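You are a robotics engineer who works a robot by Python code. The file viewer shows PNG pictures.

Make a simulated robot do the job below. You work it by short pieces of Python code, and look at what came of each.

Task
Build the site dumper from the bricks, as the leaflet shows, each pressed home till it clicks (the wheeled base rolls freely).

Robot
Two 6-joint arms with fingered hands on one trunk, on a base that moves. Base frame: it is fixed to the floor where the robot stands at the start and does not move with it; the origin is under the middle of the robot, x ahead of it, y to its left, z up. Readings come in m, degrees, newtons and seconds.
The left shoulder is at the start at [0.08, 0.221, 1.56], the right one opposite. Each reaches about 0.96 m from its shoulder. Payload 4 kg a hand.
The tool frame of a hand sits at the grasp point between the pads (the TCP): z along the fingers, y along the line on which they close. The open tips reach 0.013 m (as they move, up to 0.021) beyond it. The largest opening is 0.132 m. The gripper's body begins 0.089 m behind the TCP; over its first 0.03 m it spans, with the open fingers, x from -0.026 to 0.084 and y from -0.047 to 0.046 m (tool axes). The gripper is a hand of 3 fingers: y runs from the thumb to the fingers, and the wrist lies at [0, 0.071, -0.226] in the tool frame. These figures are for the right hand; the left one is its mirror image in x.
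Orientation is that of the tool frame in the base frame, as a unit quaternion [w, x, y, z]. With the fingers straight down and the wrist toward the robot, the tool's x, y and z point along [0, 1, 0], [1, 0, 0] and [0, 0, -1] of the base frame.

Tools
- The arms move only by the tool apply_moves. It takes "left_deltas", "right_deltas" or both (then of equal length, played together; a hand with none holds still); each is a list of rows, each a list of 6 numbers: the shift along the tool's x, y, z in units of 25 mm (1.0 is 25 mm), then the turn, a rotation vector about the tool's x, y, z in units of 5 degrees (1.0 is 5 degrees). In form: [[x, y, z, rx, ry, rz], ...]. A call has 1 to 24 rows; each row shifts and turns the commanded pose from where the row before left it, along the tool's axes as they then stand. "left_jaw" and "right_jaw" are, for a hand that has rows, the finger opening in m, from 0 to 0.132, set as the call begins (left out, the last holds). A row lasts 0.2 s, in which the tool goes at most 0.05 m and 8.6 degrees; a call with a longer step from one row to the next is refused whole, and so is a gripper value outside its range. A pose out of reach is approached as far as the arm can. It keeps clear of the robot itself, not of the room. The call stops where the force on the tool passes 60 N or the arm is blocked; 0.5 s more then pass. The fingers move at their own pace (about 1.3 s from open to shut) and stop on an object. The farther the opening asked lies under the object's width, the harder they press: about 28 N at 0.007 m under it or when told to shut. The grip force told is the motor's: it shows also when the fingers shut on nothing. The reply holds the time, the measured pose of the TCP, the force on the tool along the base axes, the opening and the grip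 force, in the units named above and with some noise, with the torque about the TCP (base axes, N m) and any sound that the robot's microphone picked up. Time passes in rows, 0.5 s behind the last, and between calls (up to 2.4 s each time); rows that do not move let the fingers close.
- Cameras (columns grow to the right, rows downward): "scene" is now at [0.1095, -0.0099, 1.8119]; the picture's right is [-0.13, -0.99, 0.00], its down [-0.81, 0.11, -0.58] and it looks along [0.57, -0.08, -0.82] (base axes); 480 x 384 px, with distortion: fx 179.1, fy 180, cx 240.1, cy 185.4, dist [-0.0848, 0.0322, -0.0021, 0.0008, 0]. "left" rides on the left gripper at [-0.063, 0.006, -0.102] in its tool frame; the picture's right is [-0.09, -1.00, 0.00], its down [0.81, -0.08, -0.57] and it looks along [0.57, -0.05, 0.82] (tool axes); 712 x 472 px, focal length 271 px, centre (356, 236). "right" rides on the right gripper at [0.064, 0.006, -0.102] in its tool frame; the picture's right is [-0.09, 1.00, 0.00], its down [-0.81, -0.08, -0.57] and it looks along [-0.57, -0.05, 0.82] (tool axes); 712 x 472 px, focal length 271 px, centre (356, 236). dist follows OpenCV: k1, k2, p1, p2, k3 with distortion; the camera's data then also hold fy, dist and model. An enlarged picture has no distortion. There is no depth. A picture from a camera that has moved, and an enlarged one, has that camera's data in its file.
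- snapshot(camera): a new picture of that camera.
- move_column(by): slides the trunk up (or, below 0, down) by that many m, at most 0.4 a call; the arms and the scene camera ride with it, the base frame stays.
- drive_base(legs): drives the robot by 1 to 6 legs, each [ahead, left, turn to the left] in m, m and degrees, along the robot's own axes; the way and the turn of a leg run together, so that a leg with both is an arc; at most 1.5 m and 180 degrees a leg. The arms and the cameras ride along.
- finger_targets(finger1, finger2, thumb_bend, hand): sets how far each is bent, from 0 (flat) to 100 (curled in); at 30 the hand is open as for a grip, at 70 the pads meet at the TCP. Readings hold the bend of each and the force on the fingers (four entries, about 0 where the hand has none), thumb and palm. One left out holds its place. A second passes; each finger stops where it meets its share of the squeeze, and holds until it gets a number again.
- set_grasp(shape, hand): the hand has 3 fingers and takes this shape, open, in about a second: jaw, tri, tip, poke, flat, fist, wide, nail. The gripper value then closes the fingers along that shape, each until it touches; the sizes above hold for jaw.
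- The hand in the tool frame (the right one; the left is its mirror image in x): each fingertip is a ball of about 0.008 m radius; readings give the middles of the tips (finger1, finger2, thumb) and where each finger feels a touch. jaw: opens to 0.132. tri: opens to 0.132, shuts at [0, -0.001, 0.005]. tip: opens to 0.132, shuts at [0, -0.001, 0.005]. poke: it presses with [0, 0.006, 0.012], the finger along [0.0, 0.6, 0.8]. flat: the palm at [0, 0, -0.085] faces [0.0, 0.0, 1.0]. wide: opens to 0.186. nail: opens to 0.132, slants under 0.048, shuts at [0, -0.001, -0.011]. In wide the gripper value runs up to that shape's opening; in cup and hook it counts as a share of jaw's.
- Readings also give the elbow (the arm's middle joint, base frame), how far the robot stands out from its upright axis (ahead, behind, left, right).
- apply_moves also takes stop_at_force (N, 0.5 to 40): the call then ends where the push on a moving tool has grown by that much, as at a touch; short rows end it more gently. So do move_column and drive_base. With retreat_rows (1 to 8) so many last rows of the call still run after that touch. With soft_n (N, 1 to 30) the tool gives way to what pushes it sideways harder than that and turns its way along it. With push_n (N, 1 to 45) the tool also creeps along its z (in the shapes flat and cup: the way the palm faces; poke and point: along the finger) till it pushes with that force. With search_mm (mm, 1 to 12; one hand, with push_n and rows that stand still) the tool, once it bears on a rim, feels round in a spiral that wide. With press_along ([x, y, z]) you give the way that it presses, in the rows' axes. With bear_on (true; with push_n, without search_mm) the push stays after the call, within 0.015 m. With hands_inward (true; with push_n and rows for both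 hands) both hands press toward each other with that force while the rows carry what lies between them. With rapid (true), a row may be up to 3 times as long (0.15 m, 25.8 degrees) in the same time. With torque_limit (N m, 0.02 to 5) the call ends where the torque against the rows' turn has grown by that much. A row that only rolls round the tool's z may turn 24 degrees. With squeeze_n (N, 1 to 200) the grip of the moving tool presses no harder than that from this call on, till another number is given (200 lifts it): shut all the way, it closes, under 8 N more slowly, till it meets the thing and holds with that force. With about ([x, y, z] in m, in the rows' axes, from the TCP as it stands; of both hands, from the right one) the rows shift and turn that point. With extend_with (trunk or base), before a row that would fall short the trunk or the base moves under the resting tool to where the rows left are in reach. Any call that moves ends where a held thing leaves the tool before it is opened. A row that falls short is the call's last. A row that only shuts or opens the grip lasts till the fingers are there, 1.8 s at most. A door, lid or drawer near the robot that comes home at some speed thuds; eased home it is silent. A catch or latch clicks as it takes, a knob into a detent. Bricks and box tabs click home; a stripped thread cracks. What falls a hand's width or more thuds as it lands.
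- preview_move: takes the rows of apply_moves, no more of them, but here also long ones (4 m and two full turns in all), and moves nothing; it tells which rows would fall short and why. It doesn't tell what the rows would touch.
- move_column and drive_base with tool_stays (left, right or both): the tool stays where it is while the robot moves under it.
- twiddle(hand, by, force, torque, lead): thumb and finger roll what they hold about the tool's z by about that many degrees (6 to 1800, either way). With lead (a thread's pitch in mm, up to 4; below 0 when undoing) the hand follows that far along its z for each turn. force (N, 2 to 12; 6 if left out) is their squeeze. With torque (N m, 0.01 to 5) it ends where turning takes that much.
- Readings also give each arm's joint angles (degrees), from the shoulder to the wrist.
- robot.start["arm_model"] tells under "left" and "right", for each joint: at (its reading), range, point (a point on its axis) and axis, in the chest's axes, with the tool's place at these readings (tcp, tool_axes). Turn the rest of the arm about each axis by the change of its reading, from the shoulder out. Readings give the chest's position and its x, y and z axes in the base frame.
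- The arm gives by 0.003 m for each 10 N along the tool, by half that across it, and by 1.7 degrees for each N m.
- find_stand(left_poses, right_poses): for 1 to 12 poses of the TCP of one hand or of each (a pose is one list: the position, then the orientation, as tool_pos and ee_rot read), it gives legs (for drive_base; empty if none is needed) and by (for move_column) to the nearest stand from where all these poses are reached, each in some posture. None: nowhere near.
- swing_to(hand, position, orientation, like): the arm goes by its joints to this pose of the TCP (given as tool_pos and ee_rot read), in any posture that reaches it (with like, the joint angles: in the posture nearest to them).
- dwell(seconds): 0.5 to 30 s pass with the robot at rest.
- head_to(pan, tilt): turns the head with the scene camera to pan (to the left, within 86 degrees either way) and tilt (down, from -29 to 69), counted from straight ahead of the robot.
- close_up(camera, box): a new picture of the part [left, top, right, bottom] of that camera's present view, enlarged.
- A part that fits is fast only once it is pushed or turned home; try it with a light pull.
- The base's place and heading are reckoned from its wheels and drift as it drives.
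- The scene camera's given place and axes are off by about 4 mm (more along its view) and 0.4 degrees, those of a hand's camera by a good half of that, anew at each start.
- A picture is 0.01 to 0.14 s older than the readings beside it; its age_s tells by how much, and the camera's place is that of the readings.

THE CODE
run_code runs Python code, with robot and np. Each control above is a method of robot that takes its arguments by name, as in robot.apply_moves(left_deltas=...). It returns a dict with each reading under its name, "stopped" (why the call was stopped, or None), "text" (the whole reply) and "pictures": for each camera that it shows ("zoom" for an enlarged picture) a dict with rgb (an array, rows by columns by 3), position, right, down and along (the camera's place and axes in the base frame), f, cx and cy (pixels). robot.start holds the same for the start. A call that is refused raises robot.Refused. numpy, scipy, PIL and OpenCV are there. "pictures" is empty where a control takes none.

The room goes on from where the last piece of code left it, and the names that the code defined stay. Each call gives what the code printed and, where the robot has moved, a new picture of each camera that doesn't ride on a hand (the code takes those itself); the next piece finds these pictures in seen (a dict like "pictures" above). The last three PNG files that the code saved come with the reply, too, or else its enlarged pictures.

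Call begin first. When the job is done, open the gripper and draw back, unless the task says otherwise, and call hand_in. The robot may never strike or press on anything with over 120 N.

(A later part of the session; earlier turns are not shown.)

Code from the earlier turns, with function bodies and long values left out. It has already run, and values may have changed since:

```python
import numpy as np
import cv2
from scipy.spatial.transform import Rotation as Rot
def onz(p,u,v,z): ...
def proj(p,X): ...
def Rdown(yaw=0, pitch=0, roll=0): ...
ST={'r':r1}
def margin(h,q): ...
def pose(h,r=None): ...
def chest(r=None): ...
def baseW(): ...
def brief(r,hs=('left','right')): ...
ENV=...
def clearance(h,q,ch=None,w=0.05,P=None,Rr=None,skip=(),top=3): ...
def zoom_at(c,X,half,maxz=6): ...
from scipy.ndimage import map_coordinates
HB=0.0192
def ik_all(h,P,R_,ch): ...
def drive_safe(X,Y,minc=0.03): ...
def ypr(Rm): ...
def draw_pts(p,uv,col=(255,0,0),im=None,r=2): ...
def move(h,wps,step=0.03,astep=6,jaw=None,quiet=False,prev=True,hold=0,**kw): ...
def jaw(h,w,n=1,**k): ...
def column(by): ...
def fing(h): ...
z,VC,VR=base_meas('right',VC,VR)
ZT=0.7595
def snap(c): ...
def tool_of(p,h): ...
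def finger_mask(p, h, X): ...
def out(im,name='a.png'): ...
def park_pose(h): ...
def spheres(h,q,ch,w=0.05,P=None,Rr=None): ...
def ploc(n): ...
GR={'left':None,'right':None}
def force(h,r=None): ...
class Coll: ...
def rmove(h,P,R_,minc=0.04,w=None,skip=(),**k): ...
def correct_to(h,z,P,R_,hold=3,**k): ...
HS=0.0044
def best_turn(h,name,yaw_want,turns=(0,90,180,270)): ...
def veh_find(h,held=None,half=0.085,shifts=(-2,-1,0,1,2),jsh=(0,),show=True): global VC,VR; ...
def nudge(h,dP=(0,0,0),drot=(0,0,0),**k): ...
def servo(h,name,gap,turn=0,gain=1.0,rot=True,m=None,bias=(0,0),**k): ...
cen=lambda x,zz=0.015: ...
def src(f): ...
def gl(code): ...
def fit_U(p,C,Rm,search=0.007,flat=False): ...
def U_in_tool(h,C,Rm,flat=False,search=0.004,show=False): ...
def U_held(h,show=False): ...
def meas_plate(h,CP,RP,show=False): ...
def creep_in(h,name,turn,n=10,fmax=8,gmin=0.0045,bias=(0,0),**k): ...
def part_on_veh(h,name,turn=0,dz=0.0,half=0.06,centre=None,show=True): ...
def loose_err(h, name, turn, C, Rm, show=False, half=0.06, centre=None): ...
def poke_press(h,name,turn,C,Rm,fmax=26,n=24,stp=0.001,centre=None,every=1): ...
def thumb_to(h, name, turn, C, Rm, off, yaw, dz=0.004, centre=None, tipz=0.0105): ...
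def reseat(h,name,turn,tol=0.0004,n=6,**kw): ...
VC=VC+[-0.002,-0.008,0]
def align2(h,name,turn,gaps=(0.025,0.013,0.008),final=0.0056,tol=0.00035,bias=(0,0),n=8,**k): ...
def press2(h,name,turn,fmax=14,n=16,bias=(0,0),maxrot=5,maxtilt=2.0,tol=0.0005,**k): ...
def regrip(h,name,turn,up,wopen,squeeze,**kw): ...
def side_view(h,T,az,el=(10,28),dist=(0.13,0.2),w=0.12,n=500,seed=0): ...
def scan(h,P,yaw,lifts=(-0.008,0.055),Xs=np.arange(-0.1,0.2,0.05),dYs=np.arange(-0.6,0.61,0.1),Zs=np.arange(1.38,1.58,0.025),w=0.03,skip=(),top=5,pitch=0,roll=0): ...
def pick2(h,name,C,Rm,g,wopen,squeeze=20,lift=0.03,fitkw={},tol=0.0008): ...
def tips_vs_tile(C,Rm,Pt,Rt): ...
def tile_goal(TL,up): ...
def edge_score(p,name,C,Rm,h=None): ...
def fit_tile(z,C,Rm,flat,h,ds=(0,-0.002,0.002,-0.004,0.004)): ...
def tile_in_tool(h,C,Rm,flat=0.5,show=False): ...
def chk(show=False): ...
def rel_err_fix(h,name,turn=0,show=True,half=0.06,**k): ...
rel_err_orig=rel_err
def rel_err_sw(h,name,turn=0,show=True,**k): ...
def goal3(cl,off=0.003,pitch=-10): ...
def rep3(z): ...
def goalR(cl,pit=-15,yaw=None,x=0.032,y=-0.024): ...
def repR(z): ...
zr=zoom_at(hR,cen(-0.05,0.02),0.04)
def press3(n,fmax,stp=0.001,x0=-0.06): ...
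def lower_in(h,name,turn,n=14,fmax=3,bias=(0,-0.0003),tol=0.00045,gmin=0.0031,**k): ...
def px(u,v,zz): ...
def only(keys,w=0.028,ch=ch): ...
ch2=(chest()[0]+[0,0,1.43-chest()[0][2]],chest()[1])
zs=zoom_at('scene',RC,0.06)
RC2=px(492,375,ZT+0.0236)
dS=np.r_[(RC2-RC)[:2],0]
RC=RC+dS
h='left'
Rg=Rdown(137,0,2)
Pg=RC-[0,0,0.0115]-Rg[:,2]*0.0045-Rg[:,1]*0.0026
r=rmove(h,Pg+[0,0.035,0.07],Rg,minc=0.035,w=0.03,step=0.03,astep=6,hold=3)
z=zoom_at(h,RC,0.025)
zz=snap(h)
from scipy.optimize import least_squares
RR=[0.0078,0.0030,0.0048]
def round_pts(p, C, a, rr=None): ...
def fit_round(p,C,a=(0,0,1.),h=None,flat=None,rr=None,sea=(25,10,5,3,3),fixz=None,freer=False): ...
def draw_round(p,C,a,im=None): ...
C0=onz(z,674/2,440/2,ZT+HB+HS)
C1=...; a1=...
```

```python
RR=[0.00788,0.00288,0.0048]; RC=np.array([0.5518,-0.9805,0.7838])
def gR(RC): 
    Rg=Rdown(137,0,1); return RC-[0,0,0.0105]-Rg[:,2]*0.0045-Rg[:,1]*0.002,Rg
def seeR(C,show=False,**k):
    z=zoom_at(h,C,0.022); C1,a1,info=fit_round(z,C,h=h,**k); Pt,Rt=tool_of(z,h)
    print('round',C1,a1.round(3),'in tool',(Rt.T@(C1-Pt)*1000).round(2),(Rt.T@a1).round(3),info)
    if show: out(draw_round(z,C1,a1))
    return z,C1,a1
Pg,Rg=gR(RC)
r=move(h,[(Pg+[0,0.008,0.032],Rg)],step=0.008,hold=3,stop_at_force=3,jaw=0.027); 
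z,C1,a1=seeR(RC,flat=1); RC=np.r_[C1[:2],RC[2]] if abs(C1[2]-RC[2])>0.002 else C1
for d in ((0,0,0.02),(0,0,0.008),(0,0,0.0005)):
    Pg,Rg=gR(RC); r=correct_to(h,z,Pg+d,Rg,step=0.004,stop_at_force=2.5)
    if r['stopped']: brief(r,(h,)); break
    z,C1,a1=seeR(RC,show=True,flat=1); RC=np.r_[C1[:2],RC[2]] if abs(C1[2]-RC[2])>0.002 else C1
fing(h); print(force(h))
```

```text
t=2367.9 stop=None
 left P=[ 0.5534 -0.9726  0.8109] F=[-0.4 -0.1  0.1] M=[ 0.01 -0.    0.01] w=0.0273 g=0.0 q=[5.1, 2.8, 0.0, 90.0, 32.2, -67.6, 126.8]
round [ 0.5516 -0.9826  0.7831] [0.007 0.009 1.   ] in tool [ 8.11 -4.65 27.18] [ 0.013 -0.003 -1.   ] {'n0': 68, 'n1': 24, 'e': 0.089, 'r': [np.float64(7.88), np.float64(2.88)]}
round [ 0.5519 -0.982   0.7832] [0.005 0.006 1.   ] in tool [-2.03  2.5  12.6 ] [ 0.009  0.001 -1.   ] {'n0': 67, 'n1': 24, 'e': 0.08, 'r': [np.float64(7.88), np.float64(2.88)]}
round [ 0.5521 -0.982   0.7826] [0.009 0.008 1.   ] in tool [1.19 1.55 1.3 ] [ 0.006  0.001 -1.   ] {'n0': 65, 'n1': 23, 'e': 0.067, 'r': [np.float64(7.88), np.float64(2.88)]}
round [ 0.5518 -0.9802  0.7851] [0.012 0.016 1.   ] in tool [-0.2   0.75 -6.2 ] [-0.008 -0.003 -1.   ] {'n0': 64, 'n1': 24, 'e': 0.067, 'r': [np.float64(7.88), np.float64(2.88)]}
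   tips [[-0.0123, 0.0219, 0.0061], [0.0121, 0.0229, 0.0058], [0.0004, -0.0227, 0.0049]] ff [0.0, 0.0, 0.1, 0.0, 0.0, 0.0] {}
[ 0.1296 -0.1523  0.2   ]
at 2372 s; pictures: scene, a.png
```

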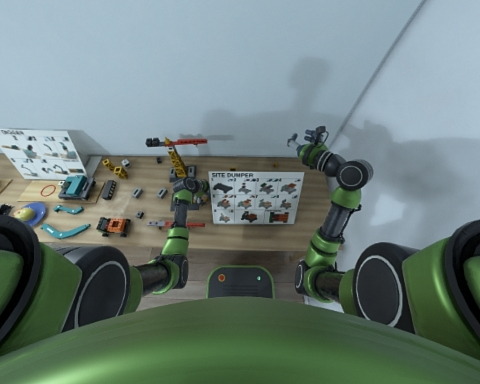

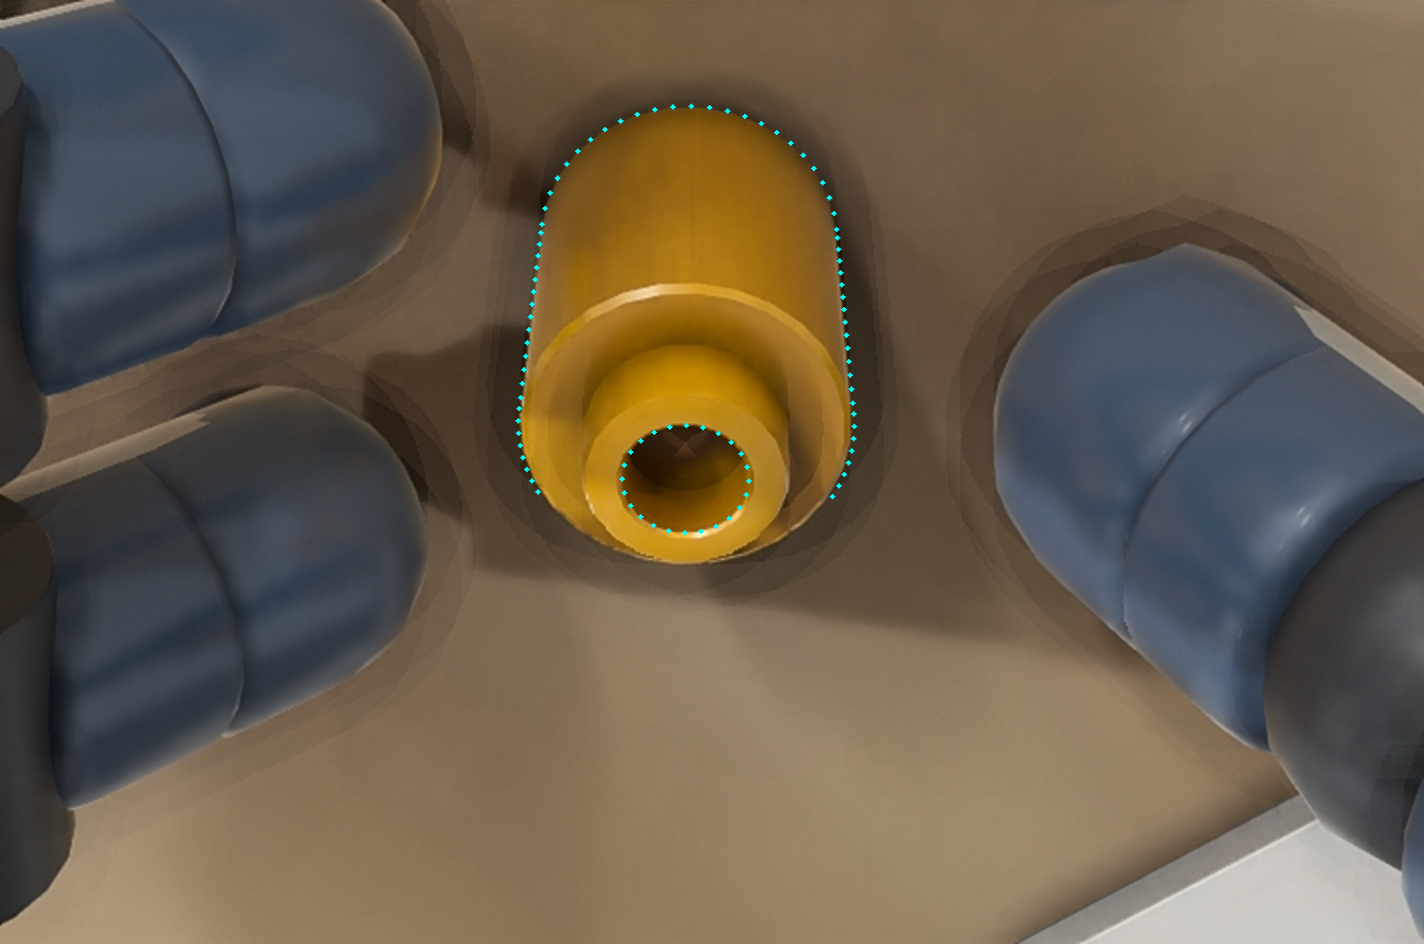

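```python
Pt,Rt=pose(h); r=nudge(h,Rt@[0,-0.0011,0],hold=2)
r=jaw(h,0.016,n=2); z,C1,a1=seeR(C1,flat=1); fing(h)
r=jaw(h,0.0,n=3,squeeze_n=12); brief(r,(h,)); fing(h)
z,C1,a1=seeR(C1,show=True); Pt,Rt=tool_of(z,h); gC,gA=Rt.T@(C1-Pt),Rt.T@a1
ff=r[h+'_finger forces']
if min(ff[0],ff[1])>1.5 and ff[4]>4:
    r=nudge(h,(0,0,0.006),step=0.002,hold=2); Pt,Rt=pose(h); z,C1,a1=seeR(Pt+Rt@gC,show=True); fing(h)
```

```text
round [ 0.5512 -0.9825  0.7842] [0.004 0.013 1.   ] in tool [ 0.26  1.66 -5.08] [-0.     0.003 -1.   ] {'n0': 51, 'n1': 23, 'e': 0.08, 'r': [np.float64(7.88), np.float64(2.88)]}
   tips [[-0.0111, 0.0153, 0.0049], [0.0117, 0.0161, 0.0047], [0.0001, -0.0168, 0.0041]] ff [0.1, 0.1, 0.1, 0.0, 0.0, 0.1] {}
t=2375.4 stop=None
 left P=[ 0.5521 -0.9839  0.7796] F=[-0.1  0.1  1.5] M=[ 0.02 -0.02  0.03] w=0.0058 g=12.4 q=[3.3, 3.0, 0.0, 84.5, 32.4, -61.8, 125.1]
   tips [[-0.0126, 0.0089, 0.0053], [0.0114, 0.0095, 0.0052], [-0.0006, -0.0094, 0.0033]] ff [6.9, 7.4, 0.1, 0.0, 9.6, 0.0] {'left_touch': [[-0.0061, 0.0077, 0.0062], [0.0068, 0.0069, 0.0053], [0.0002, -0.0029, 0.003]]}
round [ 0.5515 -0.982   0.7862] [0.05  0.003 0.999] in tool [ 0.13  1.98 -8.68] [-0.024 -0.038 -0.999] {'n0': 13, 'n1': 9, 'e': 0.103, 'r': [np.float64(7.88), np.float64(2.88)]}
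round [ 0.5564 -0.9751  0.8034] [0.089 0.121 0.989] in tool [ -7.61   3.68 -19.19] [-0.136  0.013 -0.991] {'n0': 15, 'n1': 5, 'e': 0.086, 'r': [np.float64(7.88), np.float64(2.88)]}
   tips [[-0.0126, 0.0089, 0.0053], [0.0114, 0.0095, 0.0052], [-0.0006, -0.0094, 0.0033]] ff [6.9, 7.4, 0.0, 0.0, 9.5, 0.0] {'left_touch': [[-0.0071, 0.0076, 0.0061], [0.0071, 0.0072, 0.0054], [0.0001, -0.0031, 0.0044]]}
at 2377 s; pictures: scene, a.png
```

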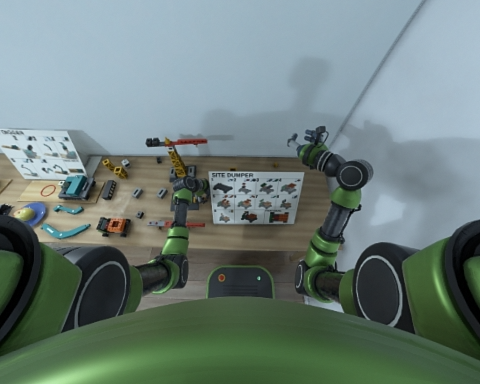

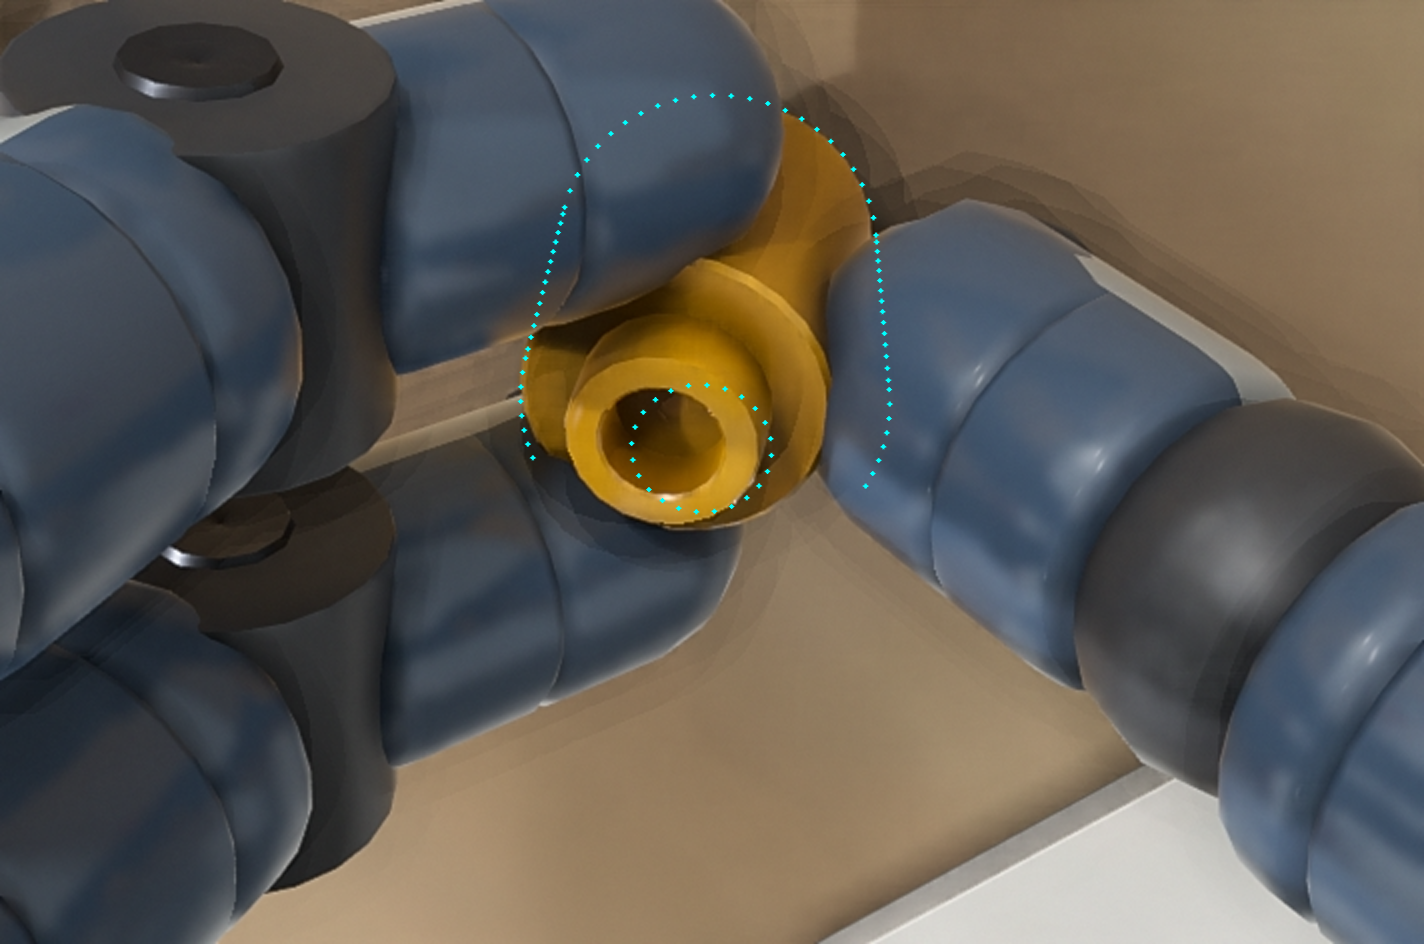

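```python
zK=z
r=nudge(h,(0,0.008,0.026),step=0.006,hold=0,stop_at_force=3); print(r['stopped'])
r=nudge(h,(0,0.03,0.04),step=0.008,hold=3,stop_at_force=3); print(r['stopped']); fing(h)
CIRC={'so':(0,0.0048),'si':(0,0.0029),'top':(-HS-0.0003,0.00788),'bot':(-HS-HB+0.0003,0.00788)}
def circ(C,a,k,n=360):
    u=np.cross(a,[1,0,0.]); u/=np.linalg.norm(u); w=np.cross(a,u); t=np.linspace(0,2*np.pi,n); zz,r=CIRC[k]
    return C+a*zz+r*(np.cos(t)[:,None]*u+np.sin(t)[:,None]*w)
def draw_r(p,C,a,im=None,col=(0,255,255)):
    if im is None: im=cv2.resize(p['rgb'],None,fx=2,fy=2,interpolation=cv2.INTER_CUBIC)
    return draw_pts(p,(proj(p,np.vstack([circ(C,a,k,60) for k in CIRC]))+0.5)*2-0.5,col,im,2)
def fit_picks(p,picks,C,a,gx=None):
    Pt,Rt=tool_of(p,h)
    def unp(x): aa=Rot.from_rotvec(Rt@[x[3],x[4],0]).apply(a); return C+x[:3],aa
    def res(x):
        c,aa=unp(x); o=[]
        for k,P in picks.items():
            uv=(proj(p,circ(c,aa,k,720))+0.5)*2-0.5; cen_=uv.mean(0)
            for q in np.array(P,float):
                d=np.linalg.norm(uv-q,axis=1); i=d.argmin(); t=uv[(i+1)%719]-uv[i-1 if i else 718]; n=t[::-1]*[1,-1]/np.linalg.norm(t); o.append((q-uv[i])@n)
        if gx is not None:
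            cc=Rt.T@(c-Pt); at=Rt.T@aa; xx=cc[0]+at[0]*(0.0055-cc[2])/at[2]; o.append((xx-gx)*2e4)
        return np.array(o)
    o=least_squares(res,np.zeros(5),x_scale=[1e-3]*3+[0.02]*2,diff_step=None); c,aa=unp(o.x)
    print('in tool',(Rt.T@(c-Pt)*1000).round(2),(Rt.T@aa).round(3),'rms px',np.sqrt((o.fun**2).mean()).round(2)); return c,aa
picks=dict(so=[(566,435),(660,358),(757,445),(672,523),(590,490),(730,385)],si=[(600,432),(660,388),(725,445),(665,497)],top=[(523,385),(535,440),(830,400),(810,478),(765,512),(700,530),(710,260),(790,305)],bot=[(785,112),(820,128),(850,165),(869,210)])
Pt,Rt=tool_of(zK,h)
for gx in (None,0.0):
    c,aa=fit_picks(zK,picks,Pt+Rt@[0,0.005,-0.007],Rt@np.array([0,0.15,-0.989]),gx)
gC,gA=Rt.T@(c-Pt),Rt.T@aa
Pt,Rt=pose(h); z=zoom_at(h,Pt+Rt@gC,0.022); Pt,Rt=tool_of(z,h); out(draw_r(z,Pt+Rt@gC,Rt@gA))
```

```text
None
None
   tips [[-0.0126, 0.0089, 0.0053], [0.0114, 0.0095, 0.0052], [-0.0006, -0.0094, 0.0033]] ff [7.2, 7.6, 0.0, 0.0, 9.4, 0.0] {'left_touch': [[-0.0068, 0.0083, 0.0066], [0.0069, 0.0073, 0.0058], [-0.0003, -0.0027, 0.0048]]}
in tool [ 1.62  5.42 -4.7 ] [-0.012  0.128 -0.992] rms px 2.55
in tool [ 0.19  5.41 -6.97] [-0.011  0.111 -0.994] rms px 4.03
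at 2381 s; pictures: scene, a.png
```

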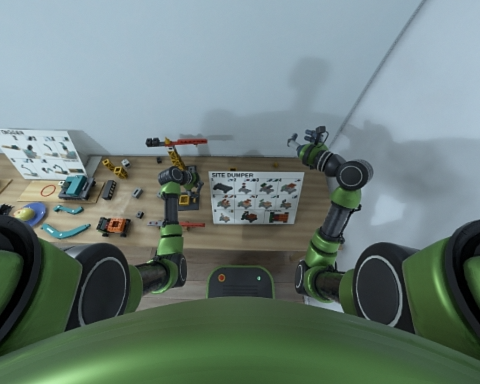

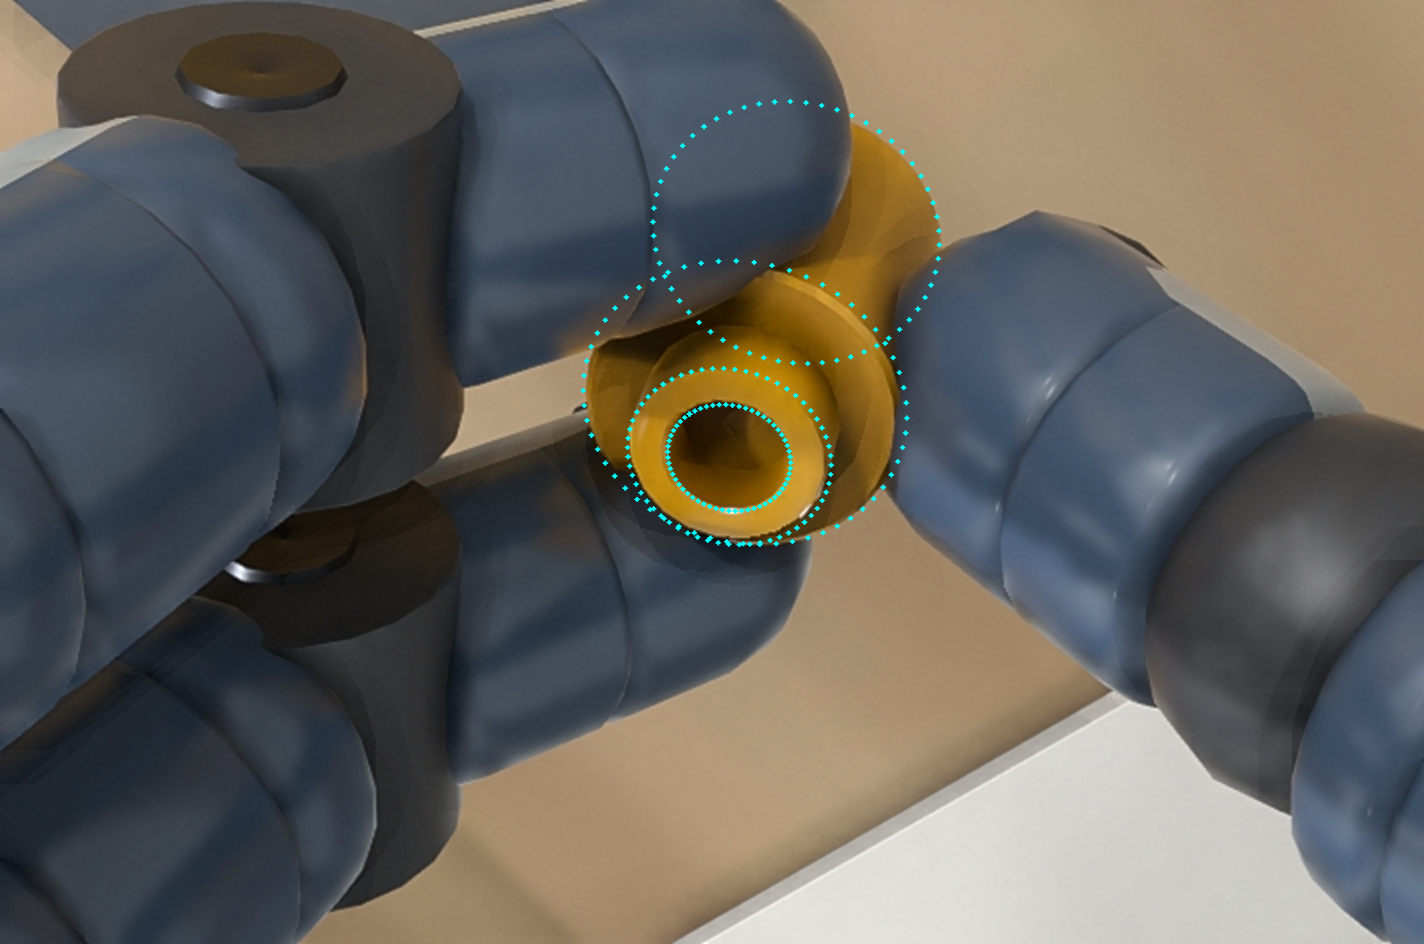

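```python
def Rfrom(a):
    # part rotation in the tool with z along a
    x=np.array([0,-1.,0]); x-=a*(x@a); x/=np.linalg.norm(x); return np.c_[x,np.cross(a,x),a]
gA=np.array([-0.012,0.12,-0.993]); gA/=np.linalg.norm(gA); gC=np.array([0.0007,0.0054,-0.0062])
GR[h]=('round',(gC,Rfrom(gA))); ENV.pop('round',None)
r=nudge(h,(-0.03,0.04,0.05),step=0.012,hold=0)
column(1.489-chest()[0][2])
r=rmove(h,*park_pose(h),minc=0.04,step=0.025,astep=5,hold=2); fing(h)
r=drive_safe(-0.055,-0.535); print(baseW(),chest()[0]); fing(h)
t,Pd,Rd=best_turn(h,'round',91); print(t,Pd,ypr(Rd)); tR_=t
for l in (0,0.06): 
    q=ik_all(h,Pd+[0,0,l],Rd,chest()); print(q.round(0),margin(h,q),Coll(h)(q,True))
```

```text
chest [ 0.0254 -1.1756  1.4898] None
route 2 min clearance 0.040 []
t=2390.1 stop=None
 left P=[ 0.5794 -0.9684  1.2844] F=[ 0.5 -0.5  0.3] M=[ 0.04 -0.02  0.  ] w=0.0051 g=12.6 q=[14.0, -0.4, 0.0, 143.2, 55.1, -85.4, 69.3]
   tips [[-0.0126, 0.0089, 0.0053], [0.0114, 0.0095, 0.0052], [-0.0006, -0.0094, 0.0033]] ff [8.5, 9.1, 0.1, 0.0, 9.2, 0.0] {'left_touch': [[-0.0072, 0.0082, 0.0065], [0.0072, 0.0072, 0.005], [0.0004, -0.0031, 0.0046]]}
base [0.3615, -0.3863, 49.5] un [ 0.5254 -0.0597] None
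baseW [-0.0599 -0.5257 -0.1   ]
[-0.0599 -0.5257 -0.1   ] [-0.0576 -0.5303  1.4874]
   tips [[-0.0126, 0.0089, 0.0053], [0.0114, 0.0095, 0.0052], [-0.0006, -0.0094, 0.0033]] ff [8.5, 9.4, 0.0, 0.1, 9.2, 0.0] {'left_touch': [[-0.0071, 0.0079, 0.0068], [0.007, 0.0074, 0.0053], [0.0, -0.0024, 0.0041]]}
0 [ 0.3725 -0.4798  0.8657] [ 173.11    0.69 -179.22]
[-20.  -1.   0.  95.  31. -82. 109.] 33.29936538007347 (-0.013, 'v_win', 'tip', 0.252, 0.207)
[-20.  -1.   0. 105.  31. -90. 114.] 24.71491526956892 (0.047, 'v_win', 'tip', 0.22, 0.207)
at 2394 s; pictures: scene
```

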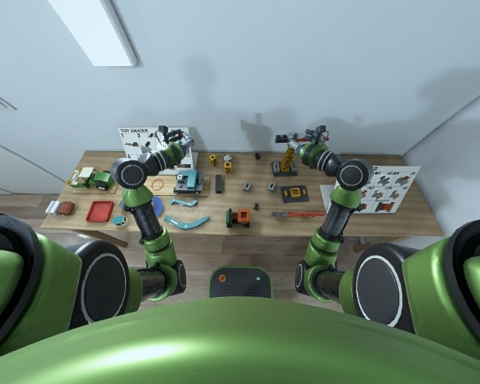

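```python
r=rmove(h,Pd+[0,0,0.045],Rd,minc=0.03,step=0.025,astep=5,hold=3); fing(h)
Pt,Rt=pose(h); z=zoom_at(h,Pt+Rt@gC,0.022); Pt,Rt=tool_of(z,h); out(draw_r(z,Pt+Rt@gC,Rt@gA),'b.png')
z=veh_find(h,GR[h],shifts=(-1,-0.5,0,0.5,1),jsh=(-0.5,0,0.5))
T=VC+VR@ploc('round')-[0,0,0.018]
for az in (-90,-60,-120):
    print(az); sv=side_view('right',T,az,el=(8,25),dist=(0.13,0.2),w=0.1,n=1500)
```

```text
route 2 min clearance 0.028 []
t=2400.7 stop=None
 left P=[ 0.3712 -0.4798  0.9084] F=[-0.1  0.2  0.1] M=[-0.03  0.02  0.  ] w=0.0055 g=12.2 q=[-20.5, -2.0, 0.0, 103.3, 30.3, -87.4, 113.7]
   tips [[-0.0126, 0.0089, 0.0053], [0.0114, 0.0095, 0.0052], [-0.0006, -0.0094, 0.0033]] ff [10.1, 10.5, 0.0, 0.0, 9.4, 0.0] {'left_touch': [[-0.0075, 0.0081, 0.006], [0.0071, 0.007, 0.0062], [-0.0006, -0.0029, 0.0037]]}
hypotheses [(-0.5, -0.5, 23), (-0.5, 0, 23), (0, -0.5, 23), (0, 0, 23), (0.5, -0.5, 23), (0.5, 0, 23), (-0.5, 0.5, 11), (0, 0.5, 11), (0.5, 0.5, 11), (-1, -0.5, 10), (-1, 0, 10), (1, -0.5, 9), (1, 0, 9)]
vehicle [ 0.3762 -0.5148  0.7972] [  0.07   0.27 -89.42] {'n': 23, 'e': 0.19}
-90
right 1.44 [ 0.364 -0.535  0.868] (25, (0.025, 'v_o13a', 'tip', 0.036, 0.135), 10, 0.181)
right 1.31 [ 0.361 -0.547  0.885] (27, (0.027, 'v_o13a', 'tip', 0.024, 0.176), 19, 0.193)
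right 1.18 [ 0.37  -0.55   0.883] (43, (0.02, 'v_o13a', 'tip', 0.031, 0.051), 20, 0.196)
-60
right 1.35 [ 0.395 -0.539  0.895] (33, (0.022, 'v_o13a', 'tip', 0.036, 0.236), 9, 0.189)
right 1.25 [ 0.377 -0.518  0.902] (22, (0.039, 'v_o13a', 'tip', 0.02, 0.215), 14, 0.168)
right 1.15 [ 0.398 -0.518  0.892] (22, (0.026, 'v_win', 'tip', 0.016, 0.245), 12, 0.176)
-120
right 1.33 [ 0.363 -0.528  0.886] (43, (0.024, 'v_o14', 'tip', 0.025, 0.024), 17, 0.176)
right 1.27 [ 0.354 -0.553  0.866] (46, (0.027, 'v_o14', 'tip', 0.024, 0.028), 22, 0.19)
right 1.25 [ 0.317 -0.528  0.887] (37, (0.032, 'v_o12', 'tip', 0.024, 0.037), 25, 0.2)
at 2401 s; pictures: scene, b.png, a.png
```

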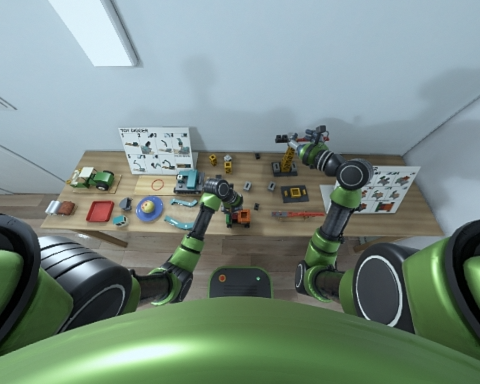

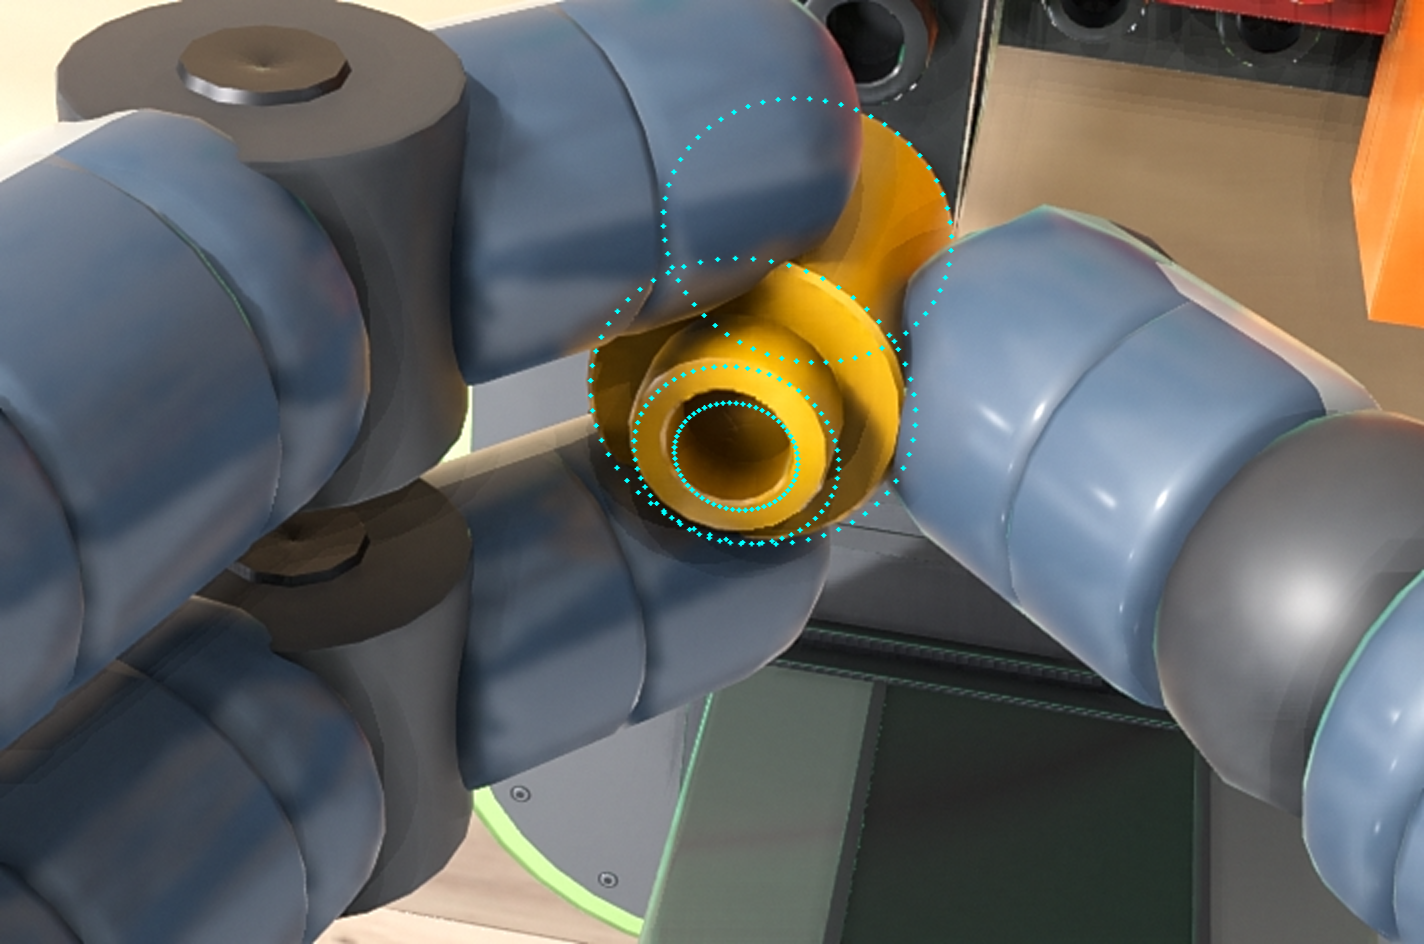

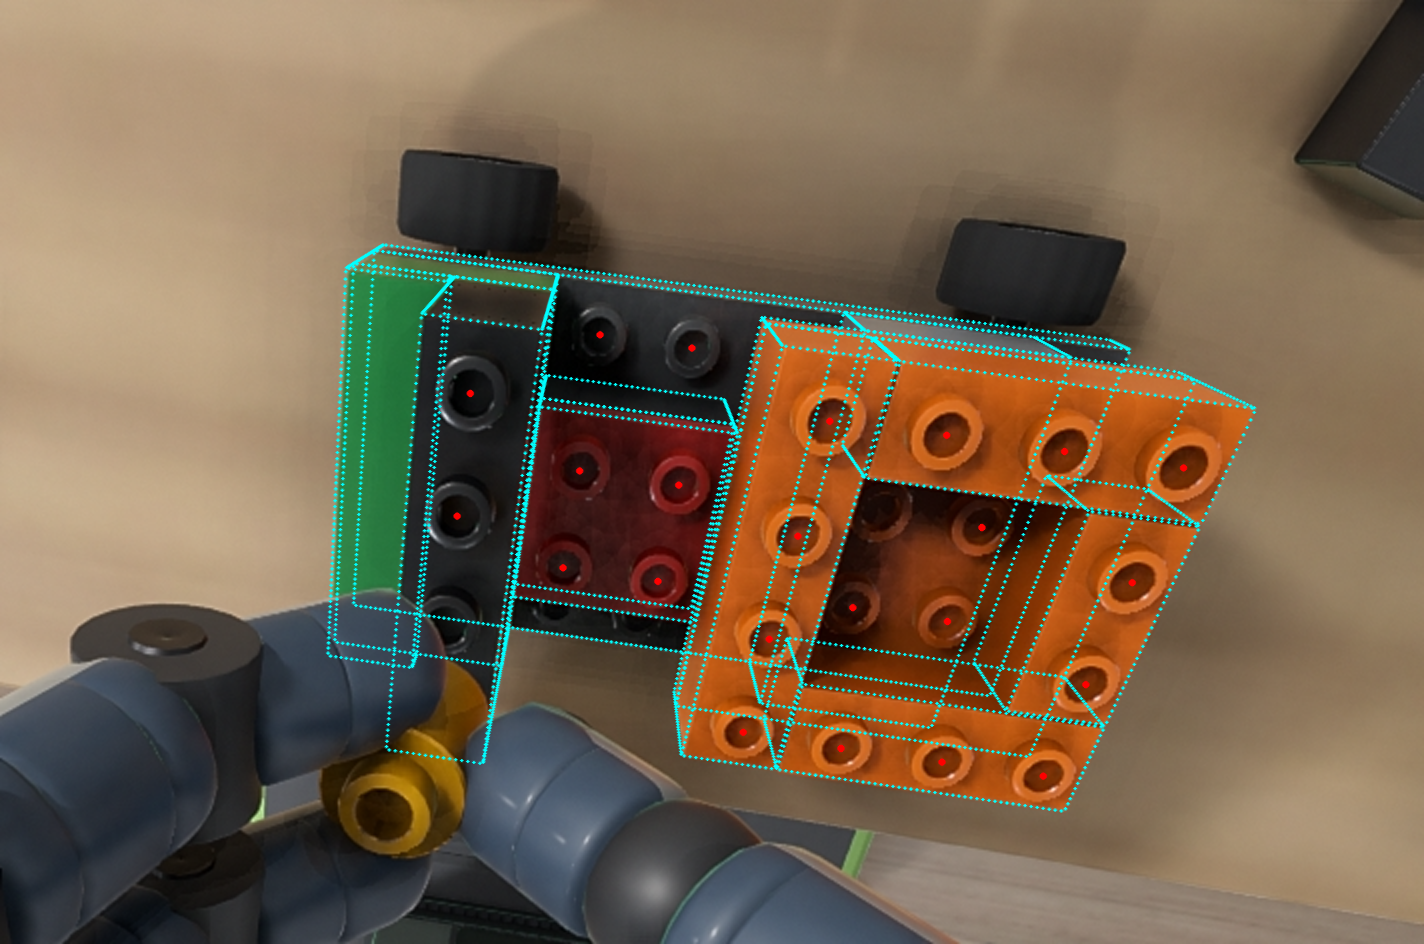

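```python
def side_view2(h,T,az,el,dist,w,qo,n=3000,seed=0,daz=8):
    rnd=np.random.default_rng(seed); cf=Coll(h,w); o_='left' if h=='right' else 'right'
    cf.O=np.vstack([spheres(o_,q,chest(),ST['r'][o_+'_grip_width']+0.02)[0] for q in qo])
    sx=1 if h=='right' else -1; cp=np.array([0.064*sx,0.006,-0.102]); al=np.array([-0.57*sx,-0.05,0.82]); rt=np.array([-0.09,1.0*sx,0]); dn=np.array([-0.81*sx,-0.08,-0.57]); o=[]
    for it in range(n):
        e_=np.radians(rnd.uniform(*el)); a_=np.radians(az+rnd.uniform(-daz,daz)); d_=rnd.uniform(*dist)
        camp=T+d_*np.array([np.cos(e_)*np.cos(a_),np.cos(e_)*np.sin(a_),np.sin(e_)])
        Rg=Rdown(rnd.uniform(-180,180),rnd.uniform(-35,35),rnd.uniform(-60,60)); v=Rg.T@(T-camp)/d_
        if v@al<0.5 or abs(v@rt)/(v@al)>0.6 or not(-0.65<(v@dn)/(v@al)<-0.1): continue
        P=camp-Rg@cp; q=ik_all(h,P,Rg,chest())
        if q is None or q[3]<20 or q[5]>-15: continue
        o.append((min(margin(h,q),15)/15+min(cf(q),0.04)/0.04-np.degrees(e_)/100-2*d_,P,Rg,round(margin(h,q)),cf(q,True),round(np.degrees(e_)),round(d_,3)))
    o.sort(key=lambda a:-a[0])
    for a in o[:3]: print(h,round(a[0],2),a[1].round(3),a[3:])
    return o[0] if o else None
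t,Pd,Rd=best_turn(h,'round',91); qo=[ik_all(h,Pd+[0,0,l],Rd,chest()) for l in (0,0.045)]
T=VC+VR@ploc('round')-[0,0,0.018]
sv=side_view2('right',T,-90,(3,16),(0.15,0.24),0.06,qo)
r=jaw('right',0.06,n=1)
r=rmove('right',sv[1],sv[2],minc=0.03,w=0.06,step=0.03,astep=6,hold=3)
zr=zoom_at('right',T+[0,0,0.02],0.05); out(cv2.resize(zr['rgb'],None,fx=2,fy=2,interpolation=cv2.INTER_CUBIC),'a.png'); fing(h)
```

```text
right 0.76 [ 0.364 -0.538  0.871] (17, (0.014, 'v_o13a', 'tip', 0.007, 0.169), 5, 0.184)
right 0.71 [ 0.423 -0.589  0.887] (17, (0.034, 'v_o12', 'tip', 0.011, 0.169), 11, 0.231)
right 0.56 [ 0.374 -0.507  0.891] (47, (0.017, 'v_win', 'tip', 0.0, 0.077), 13, 0.155)
Traceback (most recent call last):
  File "code283", line 20, in <module>
    r=rmove('right',sv[1],sv[2],minc=0.03,w=0.06,step=0.03,astep=6,hold=3)
  File "code69", line 88, in rmove
    return move(h,rplan(h,P,R_,minc,w,skip),**k)
                  ~~~~~^^^^^^^^^^^^^^^^^^^^
  File "code69", line 81, in rplan
    if mc<0.011: raise RuntimeError('end too close %s %s'%(cf(qa,True),cf(qb,True)))
                 ^^^^^^^^^^^^^^^^^^^^^^^^^^^^^^^^^^^^^^^^^^^^^^^^^^^^^^^^^^^^^^^^^^^
RuntimeError: end too close (0.268, 'tower', 'tip', 0.219, 0.127) (0.014, 'v_o13a', 'tip', 0.033, 0.169)
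at 2402 s; pictures: scene
```

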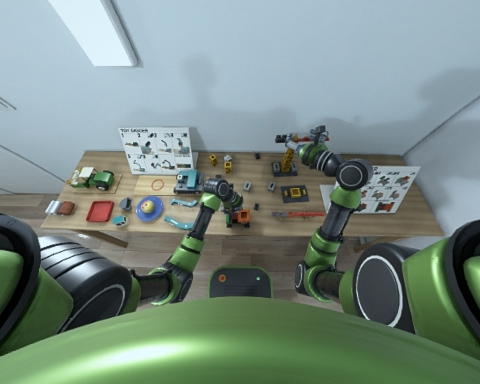

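```python
sv=side_view2('right',T,-90,(3,18),(0.21,0.29),0.06,qo,n=9000,daz=12,seed=1)
```

```text
right 1.43 [ 0.281 -0.618  0.878] (36, (0.042, 'jib2', 'cam', 0.058, 0.092), 4, 0.263)
right 1.41 [ 0.452 -0.604  0.888] (28, (0.04, 'v_o13b', 'tip', 0.044, 0.188), 10, 0.241)
right 1.39 [ 0.344 -0.611  0.89 ] (42, (0.043, 'v_o13a', 'tip', 0.05, 0.05), 8, 0.261)
at 2402 s; pictures: none, as the robot has not moved
```

```python
r=rmove('right',sv[1],sv[2],minc=0.035,w=0.06,step=0.03,astep=6,hold=3)
zr=zoom_at('right',T+[0,0,0.02],0.05); out(cv2.resize(zr['rgb'],None,fx=2,fy=2,interpolation=cv2.INTER_CUBIC),'a.png'); fing(h); print(zr['position'],zr['f'])
```

```text
route 2 min clearance 0.035 []
t=2411.0 stop=None
 right P=[ 0.2823 -0.6164  0.8776] F=[-0.3  0.3  0.2] M=[ 0.01 -0.   -0.01] w=0.0596 g=0.0 q=[19.4, -15.9, 0.0, 87.5, 81.3, -78.7, 129.1]
   tips [[-0.0126, 0.0089, 0.0053], [0.0114, 0.0095, 0.0052], [-0.0006, -0.0094, 0.0033]] ff [10.0, 10.3, 0.1, 0.1, 9.3, 0.0] {'left_touch': [[-0.0082, 0.0077, 0.0066], [0.0071, 0.0071, 0.0065], [-0.0002, -0.0034, 0.0041]]}
[ 0.3196 -0.7336  0.8766] 1079.0
at 2411 s; pictures: scene, a.png
```

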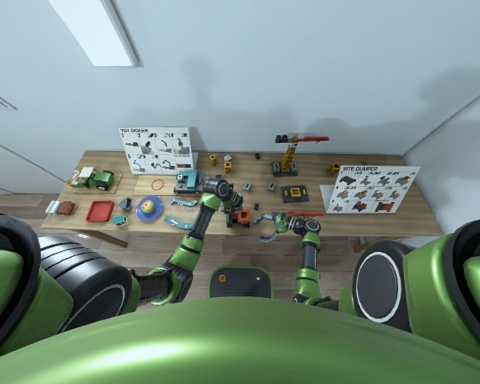

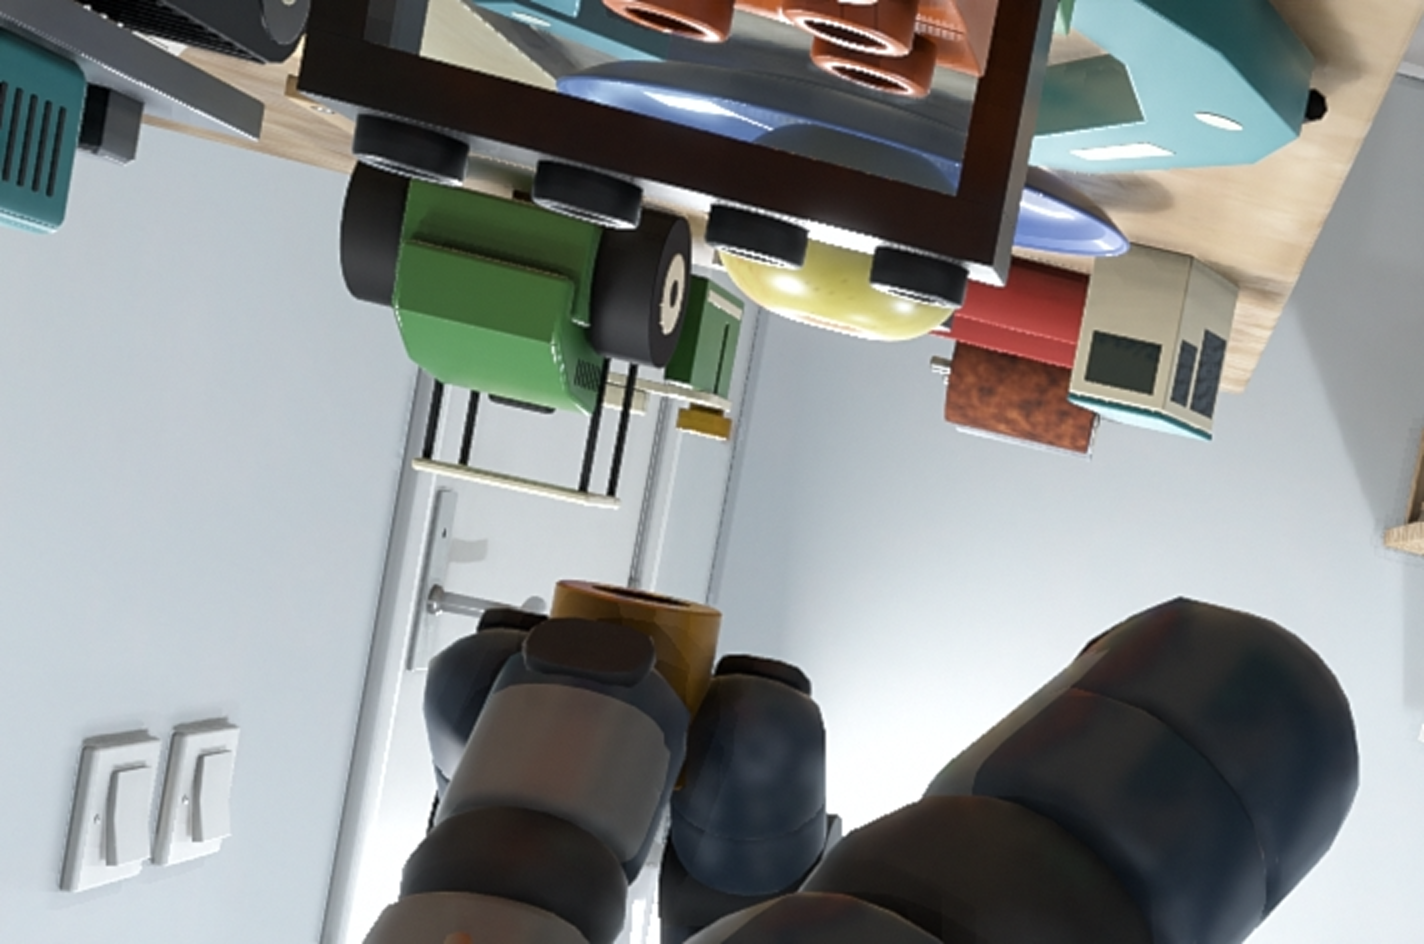

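```python
def upright(z,s=2):
    al=z['along']; dn=-(np.array([0,0,1.])-al*al[2]); dn/=np.linalg.norm(dn); rt=np.cross(dn,al)
    A=np.array([[rt@z['right'],rt@z['down']],[dn@z['right'],dn@z['down']]])*s; H,W=z['rgb'].shape[:2]; c=np.array([z['cx'],z['cy']]); m=np.array([W/2,H/2]); c2=np.array([W*s/2,H*s/2])-A@(m-c)
    im=cv2.warpAffine(z['rgb'],np.c_[A,c2-A@c],(W*s,H*s),flags=cv2.INTER_CUBIC)
    o=dict(z); o.update(rgb=im,right=rt,down=dn,f=z['f']*s,cx=c2[0],cy=c2[1]); 
    if 'fy' in o: o['fy']=o['f']
    return o
KW=dict(centre=cen(-0.02,0.045),half=0.055,use=['win','red','o14','o13a','o13b','base'])
rel_err=lambda h,name,turn=0,show=True,**k: (rel_err_fix if name in('tile','round') else rel_err_orig)(h,name,turn,show=show,**k)
gA=np.array([-0.012,0.16,-0.987]); gA/=np.linalg.norm(gA); gC=np.array([0.0012,0.0058,-0.0052]); GR[h]=('round',(gC,Rfrom(gA)))
for gp in (0.025,0.016): servo(h,'round',gp,turn=tR_,**KW)
m=rel_err(h,'round',tR_,show=False,**KW)
Pt,Rt=pose(h); zl=zoom_at(h,Pt+Rt@gC,0.022); Pt,Rt=tool_of(zl,h); out(draw_r(zl,Pt+Rt@gC,Rt@gA),'b.png')
zr=upright(zoom_at('right',VC+VR@ploc('round')-[0,0,0.012],0.02)); im=zr['rgb'].copy()
out(im,'a.png'); print(zr['f'],zr['position'])
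```

```text
err i,j,gap [ 1.45  3.65 40.48] rot [ 0.16 -2.5   0.54] veh {'n': 17, 'e': 0.186, 'tilt': [0.08, 0.08]}
err i,j,gap [ 0.53  0.86 26.65] rot [ 0.04 -0.08 -0.42] veh {'n': 17, 'e': 0.192, 'tilt': [0.1, -0.01]}
err i,j,gap [ 0.19 -1.2  15.74] rot [ 0.01 -0.17  0.12] veh {'n': 16, 'e': 0.189, 'tilt': [0.03, 0.11]}
3254.8 [ 0.3198 -0.7335  0.8767]
at 2414 s; pictures: scene, b.png, a.png
```

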